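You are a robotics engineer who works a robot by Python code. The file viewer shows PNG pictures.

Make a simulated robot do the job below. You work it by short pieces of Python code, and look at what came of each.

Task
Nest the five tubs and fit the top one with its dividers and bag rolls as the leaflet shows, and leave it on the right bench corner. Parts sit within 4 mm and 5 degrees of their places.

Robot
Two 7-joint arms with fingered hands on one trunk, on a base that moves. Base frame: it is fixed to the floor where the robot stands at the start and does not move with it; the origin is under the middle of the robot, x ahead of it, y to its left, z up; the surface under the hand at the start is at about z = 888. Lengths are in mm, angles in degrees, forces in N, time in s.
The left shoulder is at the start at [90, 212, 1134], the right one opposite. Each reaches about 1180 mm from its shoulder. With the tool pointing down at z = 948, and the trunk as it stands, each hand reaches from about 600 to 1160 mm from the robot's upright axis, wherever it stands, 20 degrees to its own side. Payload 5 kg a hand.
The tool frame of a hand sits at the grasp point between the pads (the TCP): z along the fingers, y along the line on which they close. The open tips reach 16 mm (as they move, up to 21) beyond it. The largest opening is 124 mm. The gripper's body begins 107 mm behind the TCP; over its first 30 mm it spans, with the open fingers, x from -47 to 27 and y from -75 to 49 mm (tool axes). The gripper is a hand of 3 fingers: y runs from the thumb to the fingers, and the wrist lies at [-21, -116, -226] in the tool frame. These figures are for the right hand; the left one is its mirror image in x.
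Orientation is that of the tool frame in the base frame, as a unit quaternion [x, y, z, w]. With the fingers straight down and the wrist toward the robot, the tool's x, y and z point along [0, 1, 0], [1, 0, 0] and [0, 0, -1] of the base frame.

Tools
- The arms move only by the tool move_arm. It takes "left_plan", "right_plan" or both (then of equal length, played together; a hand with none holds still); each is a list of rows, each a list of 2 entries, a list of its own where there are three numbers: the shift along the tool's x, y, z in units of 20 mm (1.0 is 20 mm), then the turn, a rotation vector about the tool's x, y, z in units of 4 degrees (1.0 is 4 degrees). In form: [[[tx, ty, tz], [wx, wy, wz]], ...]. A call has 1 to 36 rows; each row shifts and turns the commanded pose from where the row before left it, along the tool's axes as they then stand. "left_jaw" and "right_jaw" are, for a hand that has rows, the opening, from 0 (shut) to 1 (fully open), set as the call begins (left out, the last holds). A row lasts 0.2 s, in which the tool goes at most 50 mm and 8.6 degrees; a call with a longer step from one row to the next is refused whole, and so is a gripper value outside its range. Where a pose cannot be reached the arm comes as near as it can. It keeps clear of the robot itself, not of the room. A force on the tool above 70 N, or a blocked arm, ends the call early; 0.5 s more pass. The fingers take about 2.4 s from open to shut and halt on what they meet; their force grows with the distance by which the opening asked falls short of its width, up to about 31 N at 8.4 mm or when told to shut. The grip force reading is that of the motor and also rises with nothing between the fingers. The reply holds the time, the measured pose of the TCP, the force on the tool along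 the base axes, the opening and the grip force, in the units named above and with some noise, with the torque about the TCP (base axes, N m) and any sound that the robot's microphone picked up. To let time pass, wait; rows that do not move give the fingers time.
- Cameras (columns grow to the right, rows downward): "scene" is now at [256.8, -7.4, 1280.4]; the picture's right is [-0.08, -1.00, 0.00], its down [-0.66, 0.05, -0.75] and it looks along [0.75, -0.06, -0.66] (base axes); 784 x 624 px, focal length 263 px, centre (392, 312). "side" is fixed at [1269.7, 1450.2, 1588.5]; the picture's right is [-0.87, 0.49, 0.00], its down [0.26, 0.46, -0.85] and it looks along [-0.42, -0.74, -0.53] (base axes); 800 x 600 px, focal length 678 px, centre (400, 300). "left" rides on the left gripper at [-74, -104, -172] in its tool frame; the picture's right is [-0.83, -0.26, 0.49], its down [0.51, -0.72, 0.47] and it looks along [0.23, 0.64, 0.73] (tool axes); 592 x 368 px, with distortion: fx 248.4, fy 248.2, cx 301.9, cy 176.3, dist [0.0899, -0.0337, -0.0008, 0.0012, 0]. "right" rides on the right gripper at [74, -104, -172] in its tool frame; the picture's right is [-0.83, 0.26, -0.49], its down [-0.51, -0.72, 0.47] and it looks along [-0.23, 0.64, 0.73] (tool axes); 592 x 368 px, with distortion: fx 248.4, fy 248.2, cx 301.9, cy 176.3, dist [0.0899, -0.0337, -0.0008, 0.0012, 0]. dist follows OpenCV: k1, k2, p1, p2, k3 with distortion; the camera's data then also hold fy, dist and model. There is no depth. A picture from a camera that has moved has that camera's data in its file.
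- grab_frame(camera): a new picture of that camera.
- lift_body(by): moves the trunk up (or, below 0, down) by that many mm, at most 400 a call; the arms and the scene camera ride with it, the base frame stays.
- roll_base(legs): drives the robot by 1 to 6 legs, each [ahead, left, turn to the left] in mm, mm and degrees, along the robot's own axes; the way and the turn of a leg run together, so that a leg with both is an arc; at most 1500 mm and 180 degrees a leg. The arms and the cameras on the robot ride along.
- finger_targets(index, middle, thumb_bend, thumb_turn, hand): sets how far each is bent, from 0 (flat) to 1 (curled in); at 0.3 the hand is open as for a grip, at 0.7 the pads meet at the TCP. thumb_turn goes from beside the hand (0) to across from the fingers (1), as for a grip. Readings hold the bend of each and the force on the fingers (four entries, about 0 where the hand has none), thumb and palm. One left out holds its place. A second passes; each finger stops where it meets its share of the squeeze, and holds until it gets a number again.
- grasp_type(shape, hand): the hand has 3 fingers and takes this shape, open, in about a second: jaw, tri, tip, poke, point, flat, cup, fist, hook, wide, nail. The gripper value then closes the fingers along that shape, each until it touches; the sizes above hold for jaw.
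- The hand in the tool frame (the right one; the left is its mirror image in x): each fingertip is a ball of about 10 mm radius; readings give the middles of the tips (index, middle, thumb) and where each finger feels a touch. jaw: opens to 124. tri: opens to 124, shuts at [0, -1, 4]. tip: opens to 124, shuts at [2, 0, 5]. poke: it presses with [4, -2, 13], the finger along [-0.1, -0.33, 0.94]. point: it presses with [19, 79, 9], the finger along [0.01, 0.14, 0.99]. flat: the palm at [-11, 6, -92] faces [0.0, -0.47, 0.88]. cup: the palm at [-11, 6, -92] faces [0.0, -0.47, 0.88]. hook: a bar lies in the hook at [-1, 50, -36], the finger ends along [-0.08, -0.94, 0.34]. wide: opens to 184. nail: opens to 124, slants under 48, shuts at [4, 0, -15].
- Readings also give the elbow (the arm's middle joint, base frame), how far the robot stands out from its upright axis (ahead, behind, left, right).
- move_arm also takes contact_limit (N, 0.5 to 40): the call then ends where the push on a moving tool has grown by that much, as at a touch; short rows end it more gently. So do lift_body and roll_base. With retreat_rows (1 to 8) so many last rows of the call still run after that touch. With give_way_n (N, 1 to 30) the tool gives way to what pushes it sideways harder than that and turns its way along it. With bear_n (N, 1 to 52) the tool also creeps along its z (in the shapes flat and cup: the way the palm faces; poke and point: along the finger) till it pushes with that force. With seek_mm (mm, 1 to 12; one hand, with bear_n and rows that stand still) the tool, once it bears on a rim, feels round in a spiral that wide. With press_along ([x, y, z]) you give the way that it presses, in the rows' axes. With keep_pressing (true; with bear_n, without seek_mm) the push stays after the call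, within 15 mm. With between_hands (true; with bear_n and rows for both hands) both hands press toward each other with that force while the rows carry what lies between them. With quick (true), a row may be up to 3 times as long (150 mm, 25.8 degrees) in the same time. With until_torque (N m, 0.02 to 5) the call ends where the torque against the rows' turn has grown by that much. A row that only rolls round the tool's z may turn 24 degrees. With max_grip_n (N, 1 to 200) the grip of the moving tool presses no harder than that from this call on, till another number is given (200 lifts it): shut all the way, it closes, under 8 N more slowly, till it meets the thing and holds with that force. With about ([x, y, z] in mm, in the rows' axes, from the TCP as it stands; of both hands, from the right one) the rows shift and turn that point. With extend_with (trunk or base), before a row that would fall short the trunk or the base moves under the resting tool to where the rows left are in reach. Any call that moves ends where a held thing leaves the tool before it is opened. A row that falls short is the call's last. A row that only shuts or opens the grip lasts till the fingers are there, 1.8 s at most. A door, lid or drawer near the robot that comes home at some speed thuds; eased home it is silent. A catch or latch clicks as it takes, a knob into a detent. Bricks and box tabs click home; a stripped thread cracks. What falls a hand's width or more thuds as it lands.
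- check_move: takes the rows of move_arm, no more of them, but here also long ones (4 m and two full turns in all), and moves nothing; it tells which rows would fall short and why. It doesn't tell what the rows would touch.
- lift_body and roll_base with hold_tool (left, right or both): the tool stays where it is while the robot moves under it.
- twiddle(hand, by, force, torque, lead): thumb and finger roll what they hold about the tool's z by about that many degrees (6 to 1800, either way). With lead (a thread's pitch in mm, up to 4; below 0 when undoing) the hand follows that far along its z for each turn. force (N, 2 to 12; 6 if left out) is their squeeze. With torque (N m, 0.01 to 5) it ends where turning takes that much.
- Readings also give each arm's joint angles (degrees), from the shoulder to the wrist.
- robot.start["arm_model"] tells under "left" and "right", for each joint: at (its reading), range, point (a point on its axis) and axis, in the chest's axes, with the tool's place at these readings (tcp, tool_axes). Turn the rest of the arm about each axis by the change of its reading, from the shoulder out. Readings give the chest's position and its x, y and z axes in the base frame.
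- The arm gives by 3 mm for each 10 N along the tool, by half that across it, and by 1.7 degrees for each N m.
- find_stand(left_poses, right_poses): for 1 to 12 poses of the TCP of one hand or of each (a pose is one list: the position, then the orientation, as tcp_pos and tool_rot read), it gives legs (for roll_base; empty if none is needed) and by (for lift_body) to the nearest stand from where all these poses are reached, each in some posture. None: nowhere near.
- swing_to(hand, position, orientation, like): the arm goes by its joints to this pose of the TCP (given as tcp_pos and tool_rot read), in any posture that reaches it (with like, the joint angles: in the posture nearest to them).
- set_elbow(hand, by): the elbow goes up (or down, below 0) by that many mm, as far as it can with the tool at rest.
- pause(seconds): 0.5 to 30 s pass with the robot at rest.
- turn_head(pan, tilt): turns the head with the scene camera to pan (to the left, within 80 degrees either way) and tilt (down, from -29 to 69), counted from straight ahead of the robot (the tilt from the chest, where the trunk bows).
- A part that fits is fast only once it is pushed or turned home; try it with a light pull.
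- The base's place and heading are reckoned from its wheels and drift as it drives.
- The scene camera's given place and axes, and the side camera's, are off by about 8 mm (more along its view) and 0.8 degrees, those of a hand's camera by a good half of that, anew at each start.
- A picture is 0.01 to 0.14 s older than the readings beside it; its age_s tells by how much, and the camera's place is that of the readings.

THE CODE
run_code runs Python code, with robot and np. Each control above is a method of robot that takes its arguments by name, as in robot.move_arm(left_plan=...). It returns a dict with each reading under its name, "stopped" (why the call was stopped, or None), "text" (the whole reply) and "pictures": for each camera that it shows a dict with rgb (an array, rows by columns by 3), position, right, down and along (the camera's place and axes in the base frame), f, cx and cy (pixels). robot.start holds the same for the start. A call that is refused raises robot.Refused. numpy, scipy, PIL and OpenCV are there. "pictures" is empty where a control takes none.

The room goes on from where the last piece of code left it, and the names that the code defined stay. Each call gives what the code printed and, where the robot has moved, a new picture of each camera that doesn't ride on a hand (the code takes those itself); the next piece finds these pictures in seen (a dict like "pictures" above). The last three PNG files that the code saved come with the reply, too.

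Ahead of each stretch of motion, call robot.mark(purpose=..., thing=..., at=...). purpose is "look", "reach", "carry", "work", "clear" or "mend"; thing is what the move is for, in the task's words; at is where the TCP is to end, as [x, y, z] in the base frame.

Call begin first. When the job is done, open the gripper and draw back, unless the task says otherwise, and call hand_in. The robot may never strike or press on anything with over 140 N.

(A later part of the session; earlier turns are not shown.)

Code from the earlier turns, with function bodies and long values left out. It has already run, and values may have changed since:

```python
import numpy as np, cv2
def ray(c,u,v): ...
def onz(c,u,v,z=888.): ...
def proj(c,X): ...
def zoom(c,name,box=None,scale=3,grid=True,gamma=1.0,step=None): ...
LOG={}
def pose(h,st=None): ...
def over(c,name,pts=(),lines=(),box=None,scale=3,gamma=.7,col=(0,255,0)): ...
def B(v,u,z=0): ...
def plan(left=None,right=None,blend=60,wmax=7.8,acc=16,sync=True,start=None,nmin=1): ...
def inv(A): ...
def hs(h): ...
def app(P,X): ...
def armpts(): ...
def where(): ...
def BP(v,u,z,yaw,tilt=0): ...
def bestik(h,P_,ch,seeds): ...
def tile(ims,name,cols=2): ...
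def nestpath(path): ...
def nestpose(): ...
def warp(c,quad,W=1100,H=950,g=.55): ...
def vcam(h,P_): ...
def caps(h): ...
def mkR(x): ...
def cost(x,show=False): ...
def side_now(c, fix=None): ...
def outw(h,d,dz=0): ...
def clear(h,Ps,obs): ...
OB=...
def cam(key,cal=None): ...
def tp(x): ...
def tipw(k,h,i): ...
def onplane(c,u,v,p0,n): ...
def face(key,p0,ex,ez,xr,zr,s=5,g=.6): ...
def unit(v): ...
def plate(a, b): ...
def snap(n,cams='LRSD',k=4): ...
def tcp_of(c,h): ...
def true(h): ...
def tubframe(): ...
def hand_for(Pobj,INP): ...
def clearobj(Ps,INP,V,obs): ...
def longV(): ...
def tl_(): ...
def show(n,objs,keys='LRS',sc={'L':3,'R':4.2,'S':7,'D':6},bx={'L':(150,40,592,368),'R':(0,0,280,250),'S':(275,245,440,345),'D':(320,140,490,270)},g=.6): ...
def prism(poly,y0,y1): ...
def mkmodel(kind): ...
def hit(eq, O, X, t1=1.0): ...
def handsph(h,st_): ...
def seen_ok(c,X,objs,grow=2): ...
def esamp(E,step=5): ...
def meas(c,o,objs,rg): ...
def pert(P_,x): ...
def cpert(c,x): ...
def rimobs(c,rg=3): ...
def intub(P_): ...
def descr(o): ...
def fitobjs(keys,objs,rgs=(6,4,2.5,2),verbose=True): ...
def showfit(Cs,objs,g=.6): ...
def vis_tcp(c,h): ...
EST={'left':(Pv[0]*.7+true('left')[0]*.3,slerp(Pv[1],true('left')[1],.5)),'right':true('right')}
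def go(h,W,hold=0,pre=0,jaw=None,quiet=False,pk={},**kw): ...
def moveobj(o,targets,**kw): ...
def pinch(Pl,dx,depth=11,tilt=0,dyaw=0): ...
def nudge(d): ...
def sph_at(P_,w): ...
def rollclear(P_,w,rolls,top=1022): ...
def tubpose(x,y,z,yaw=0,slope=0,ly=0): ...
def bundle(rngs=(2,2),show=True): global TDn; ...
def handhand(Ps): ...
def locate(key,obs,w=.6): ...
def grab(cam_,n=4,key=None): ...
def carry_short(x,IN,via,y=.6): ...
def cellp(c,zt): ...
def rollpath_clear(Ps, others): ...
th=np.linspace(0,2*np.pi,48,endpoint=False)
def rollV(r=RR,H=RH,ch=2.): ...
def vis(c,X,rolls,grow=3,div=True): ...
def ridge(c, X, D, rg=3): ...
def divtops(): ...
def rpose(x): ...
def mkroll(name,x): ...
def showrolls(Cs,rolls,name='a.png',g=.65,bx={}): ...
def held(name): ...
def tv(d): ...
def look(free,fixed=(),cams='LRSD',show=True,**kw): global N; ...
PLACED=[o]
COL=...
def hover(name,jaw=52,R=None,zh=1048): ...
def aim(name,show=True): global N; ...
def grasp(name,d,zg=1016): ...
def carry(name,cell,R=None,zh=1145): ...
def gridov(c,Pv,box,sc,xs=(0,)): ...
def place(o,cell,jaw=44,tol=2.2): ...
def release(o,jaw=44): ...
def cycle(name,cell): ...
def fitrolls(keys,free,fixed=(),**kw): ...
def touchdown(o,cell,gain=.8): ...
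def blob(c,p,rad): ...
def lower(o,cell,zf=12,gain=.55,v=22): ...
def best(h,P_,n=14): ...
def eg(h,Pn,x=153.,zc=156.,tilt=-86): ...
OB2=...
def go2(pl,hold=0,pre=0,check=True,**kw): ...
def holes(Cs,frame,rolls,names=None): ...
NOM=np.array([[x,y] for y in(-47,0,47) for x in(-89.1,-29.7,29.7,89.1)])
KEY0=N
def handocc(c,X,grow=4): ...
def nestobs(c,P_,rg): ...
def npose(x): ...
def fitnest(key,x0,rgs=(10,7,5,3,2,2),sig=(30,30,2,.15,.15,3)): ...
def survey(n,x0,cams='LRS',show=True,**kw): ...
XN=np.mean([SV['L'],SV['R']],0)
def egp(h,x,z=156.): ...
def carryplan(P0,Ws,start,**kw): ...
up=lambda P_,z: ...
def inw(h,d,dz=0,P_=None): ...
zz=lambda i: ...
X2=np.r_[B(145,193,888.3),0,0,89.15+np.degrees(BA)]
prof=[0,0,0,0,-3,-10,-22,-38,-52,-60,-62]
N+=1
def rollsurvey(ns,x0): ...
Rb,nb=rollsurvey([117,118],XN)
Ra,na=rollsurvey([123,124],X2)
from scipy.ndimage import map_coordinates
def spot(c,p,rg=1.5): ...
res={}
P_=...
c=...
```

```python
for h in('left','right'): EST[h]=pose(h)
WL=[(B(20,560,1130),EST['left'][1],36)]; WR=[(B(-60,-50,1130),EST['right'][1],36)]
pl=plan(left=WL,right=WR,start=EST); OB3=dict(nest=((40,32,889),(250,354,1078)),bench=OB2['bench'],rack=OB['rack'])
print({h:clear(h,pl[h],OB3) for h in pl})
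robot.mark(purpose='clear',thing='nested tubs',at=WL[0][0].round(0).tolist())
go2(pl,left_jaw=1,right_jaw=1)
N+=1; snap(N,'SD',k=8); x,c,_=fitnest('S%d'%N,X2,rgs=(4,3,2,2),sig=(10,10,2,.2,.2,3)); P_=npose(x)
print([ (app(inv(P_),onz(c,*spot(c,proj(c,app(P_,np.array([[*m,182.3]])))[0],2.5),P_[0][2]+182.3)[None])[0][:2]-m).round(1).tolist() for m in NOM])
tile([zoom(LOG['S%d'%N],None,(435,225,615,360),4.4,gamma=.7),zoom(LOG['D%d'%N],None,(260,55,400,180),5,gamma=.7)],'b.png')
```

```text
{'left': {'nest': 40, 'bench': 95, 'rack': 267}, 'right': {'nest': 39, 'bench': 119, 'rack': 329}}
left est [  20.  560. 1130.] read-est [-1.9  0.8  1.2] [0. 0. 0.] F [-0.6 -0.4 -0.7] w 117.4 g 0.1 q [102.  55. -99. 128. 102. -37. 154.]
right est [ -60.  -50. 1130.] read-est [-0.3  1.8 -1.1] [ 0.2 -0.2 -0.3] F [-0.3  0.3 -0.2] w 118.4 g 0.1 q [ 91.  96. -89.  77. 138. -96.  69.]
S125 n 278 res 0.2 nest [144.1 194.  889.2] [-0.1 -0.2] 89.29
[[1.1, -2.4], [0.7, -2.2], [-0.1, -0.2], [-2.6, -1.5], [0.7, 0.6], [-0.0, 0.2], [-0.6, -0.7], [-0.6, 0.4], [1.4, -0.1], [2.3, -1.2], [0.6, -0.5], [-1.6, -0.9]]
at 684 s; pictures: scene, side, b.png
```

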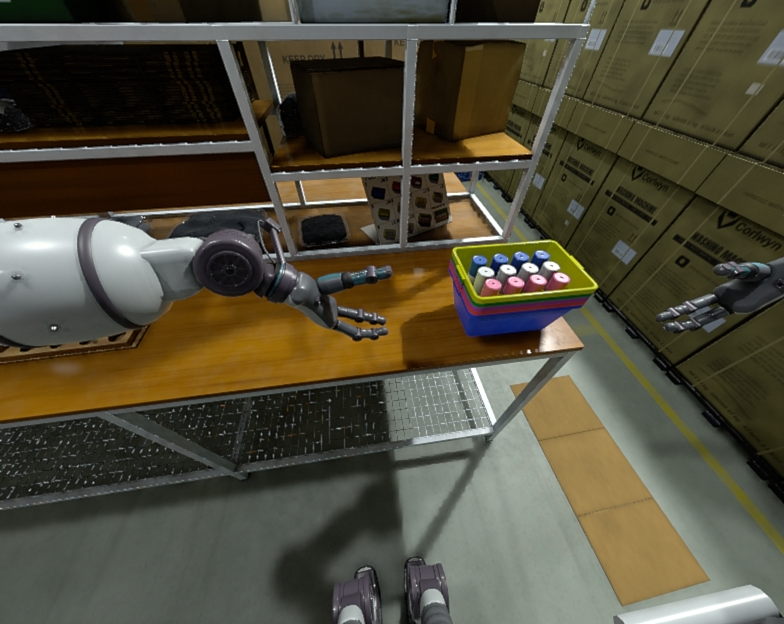

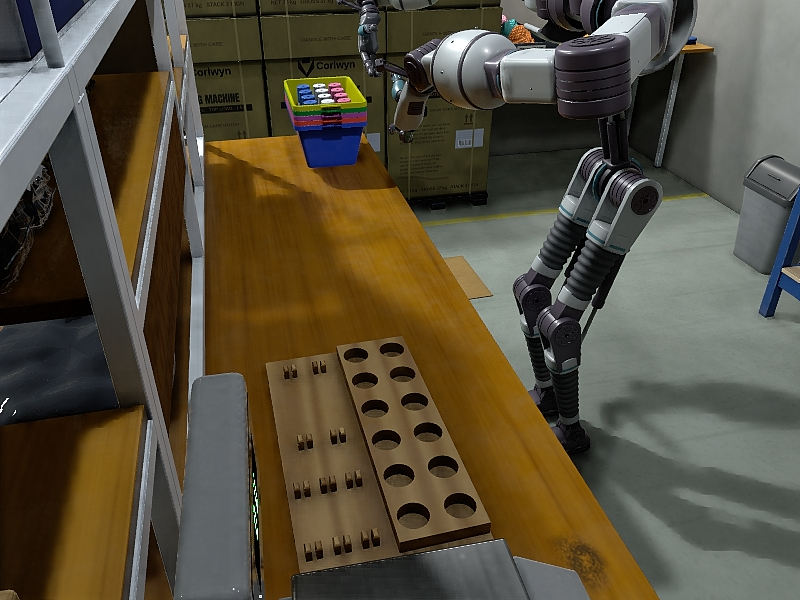

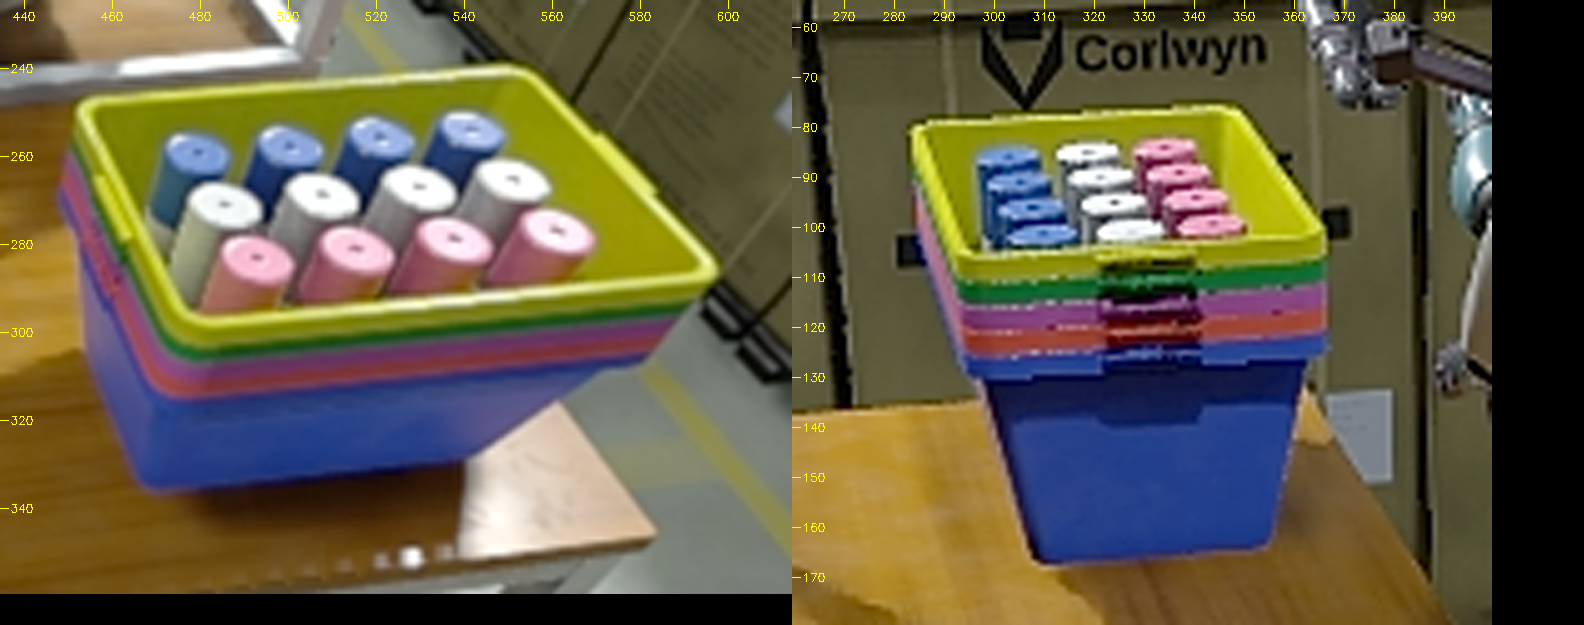

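Request:
hand_in()

```text
Handed in.
```

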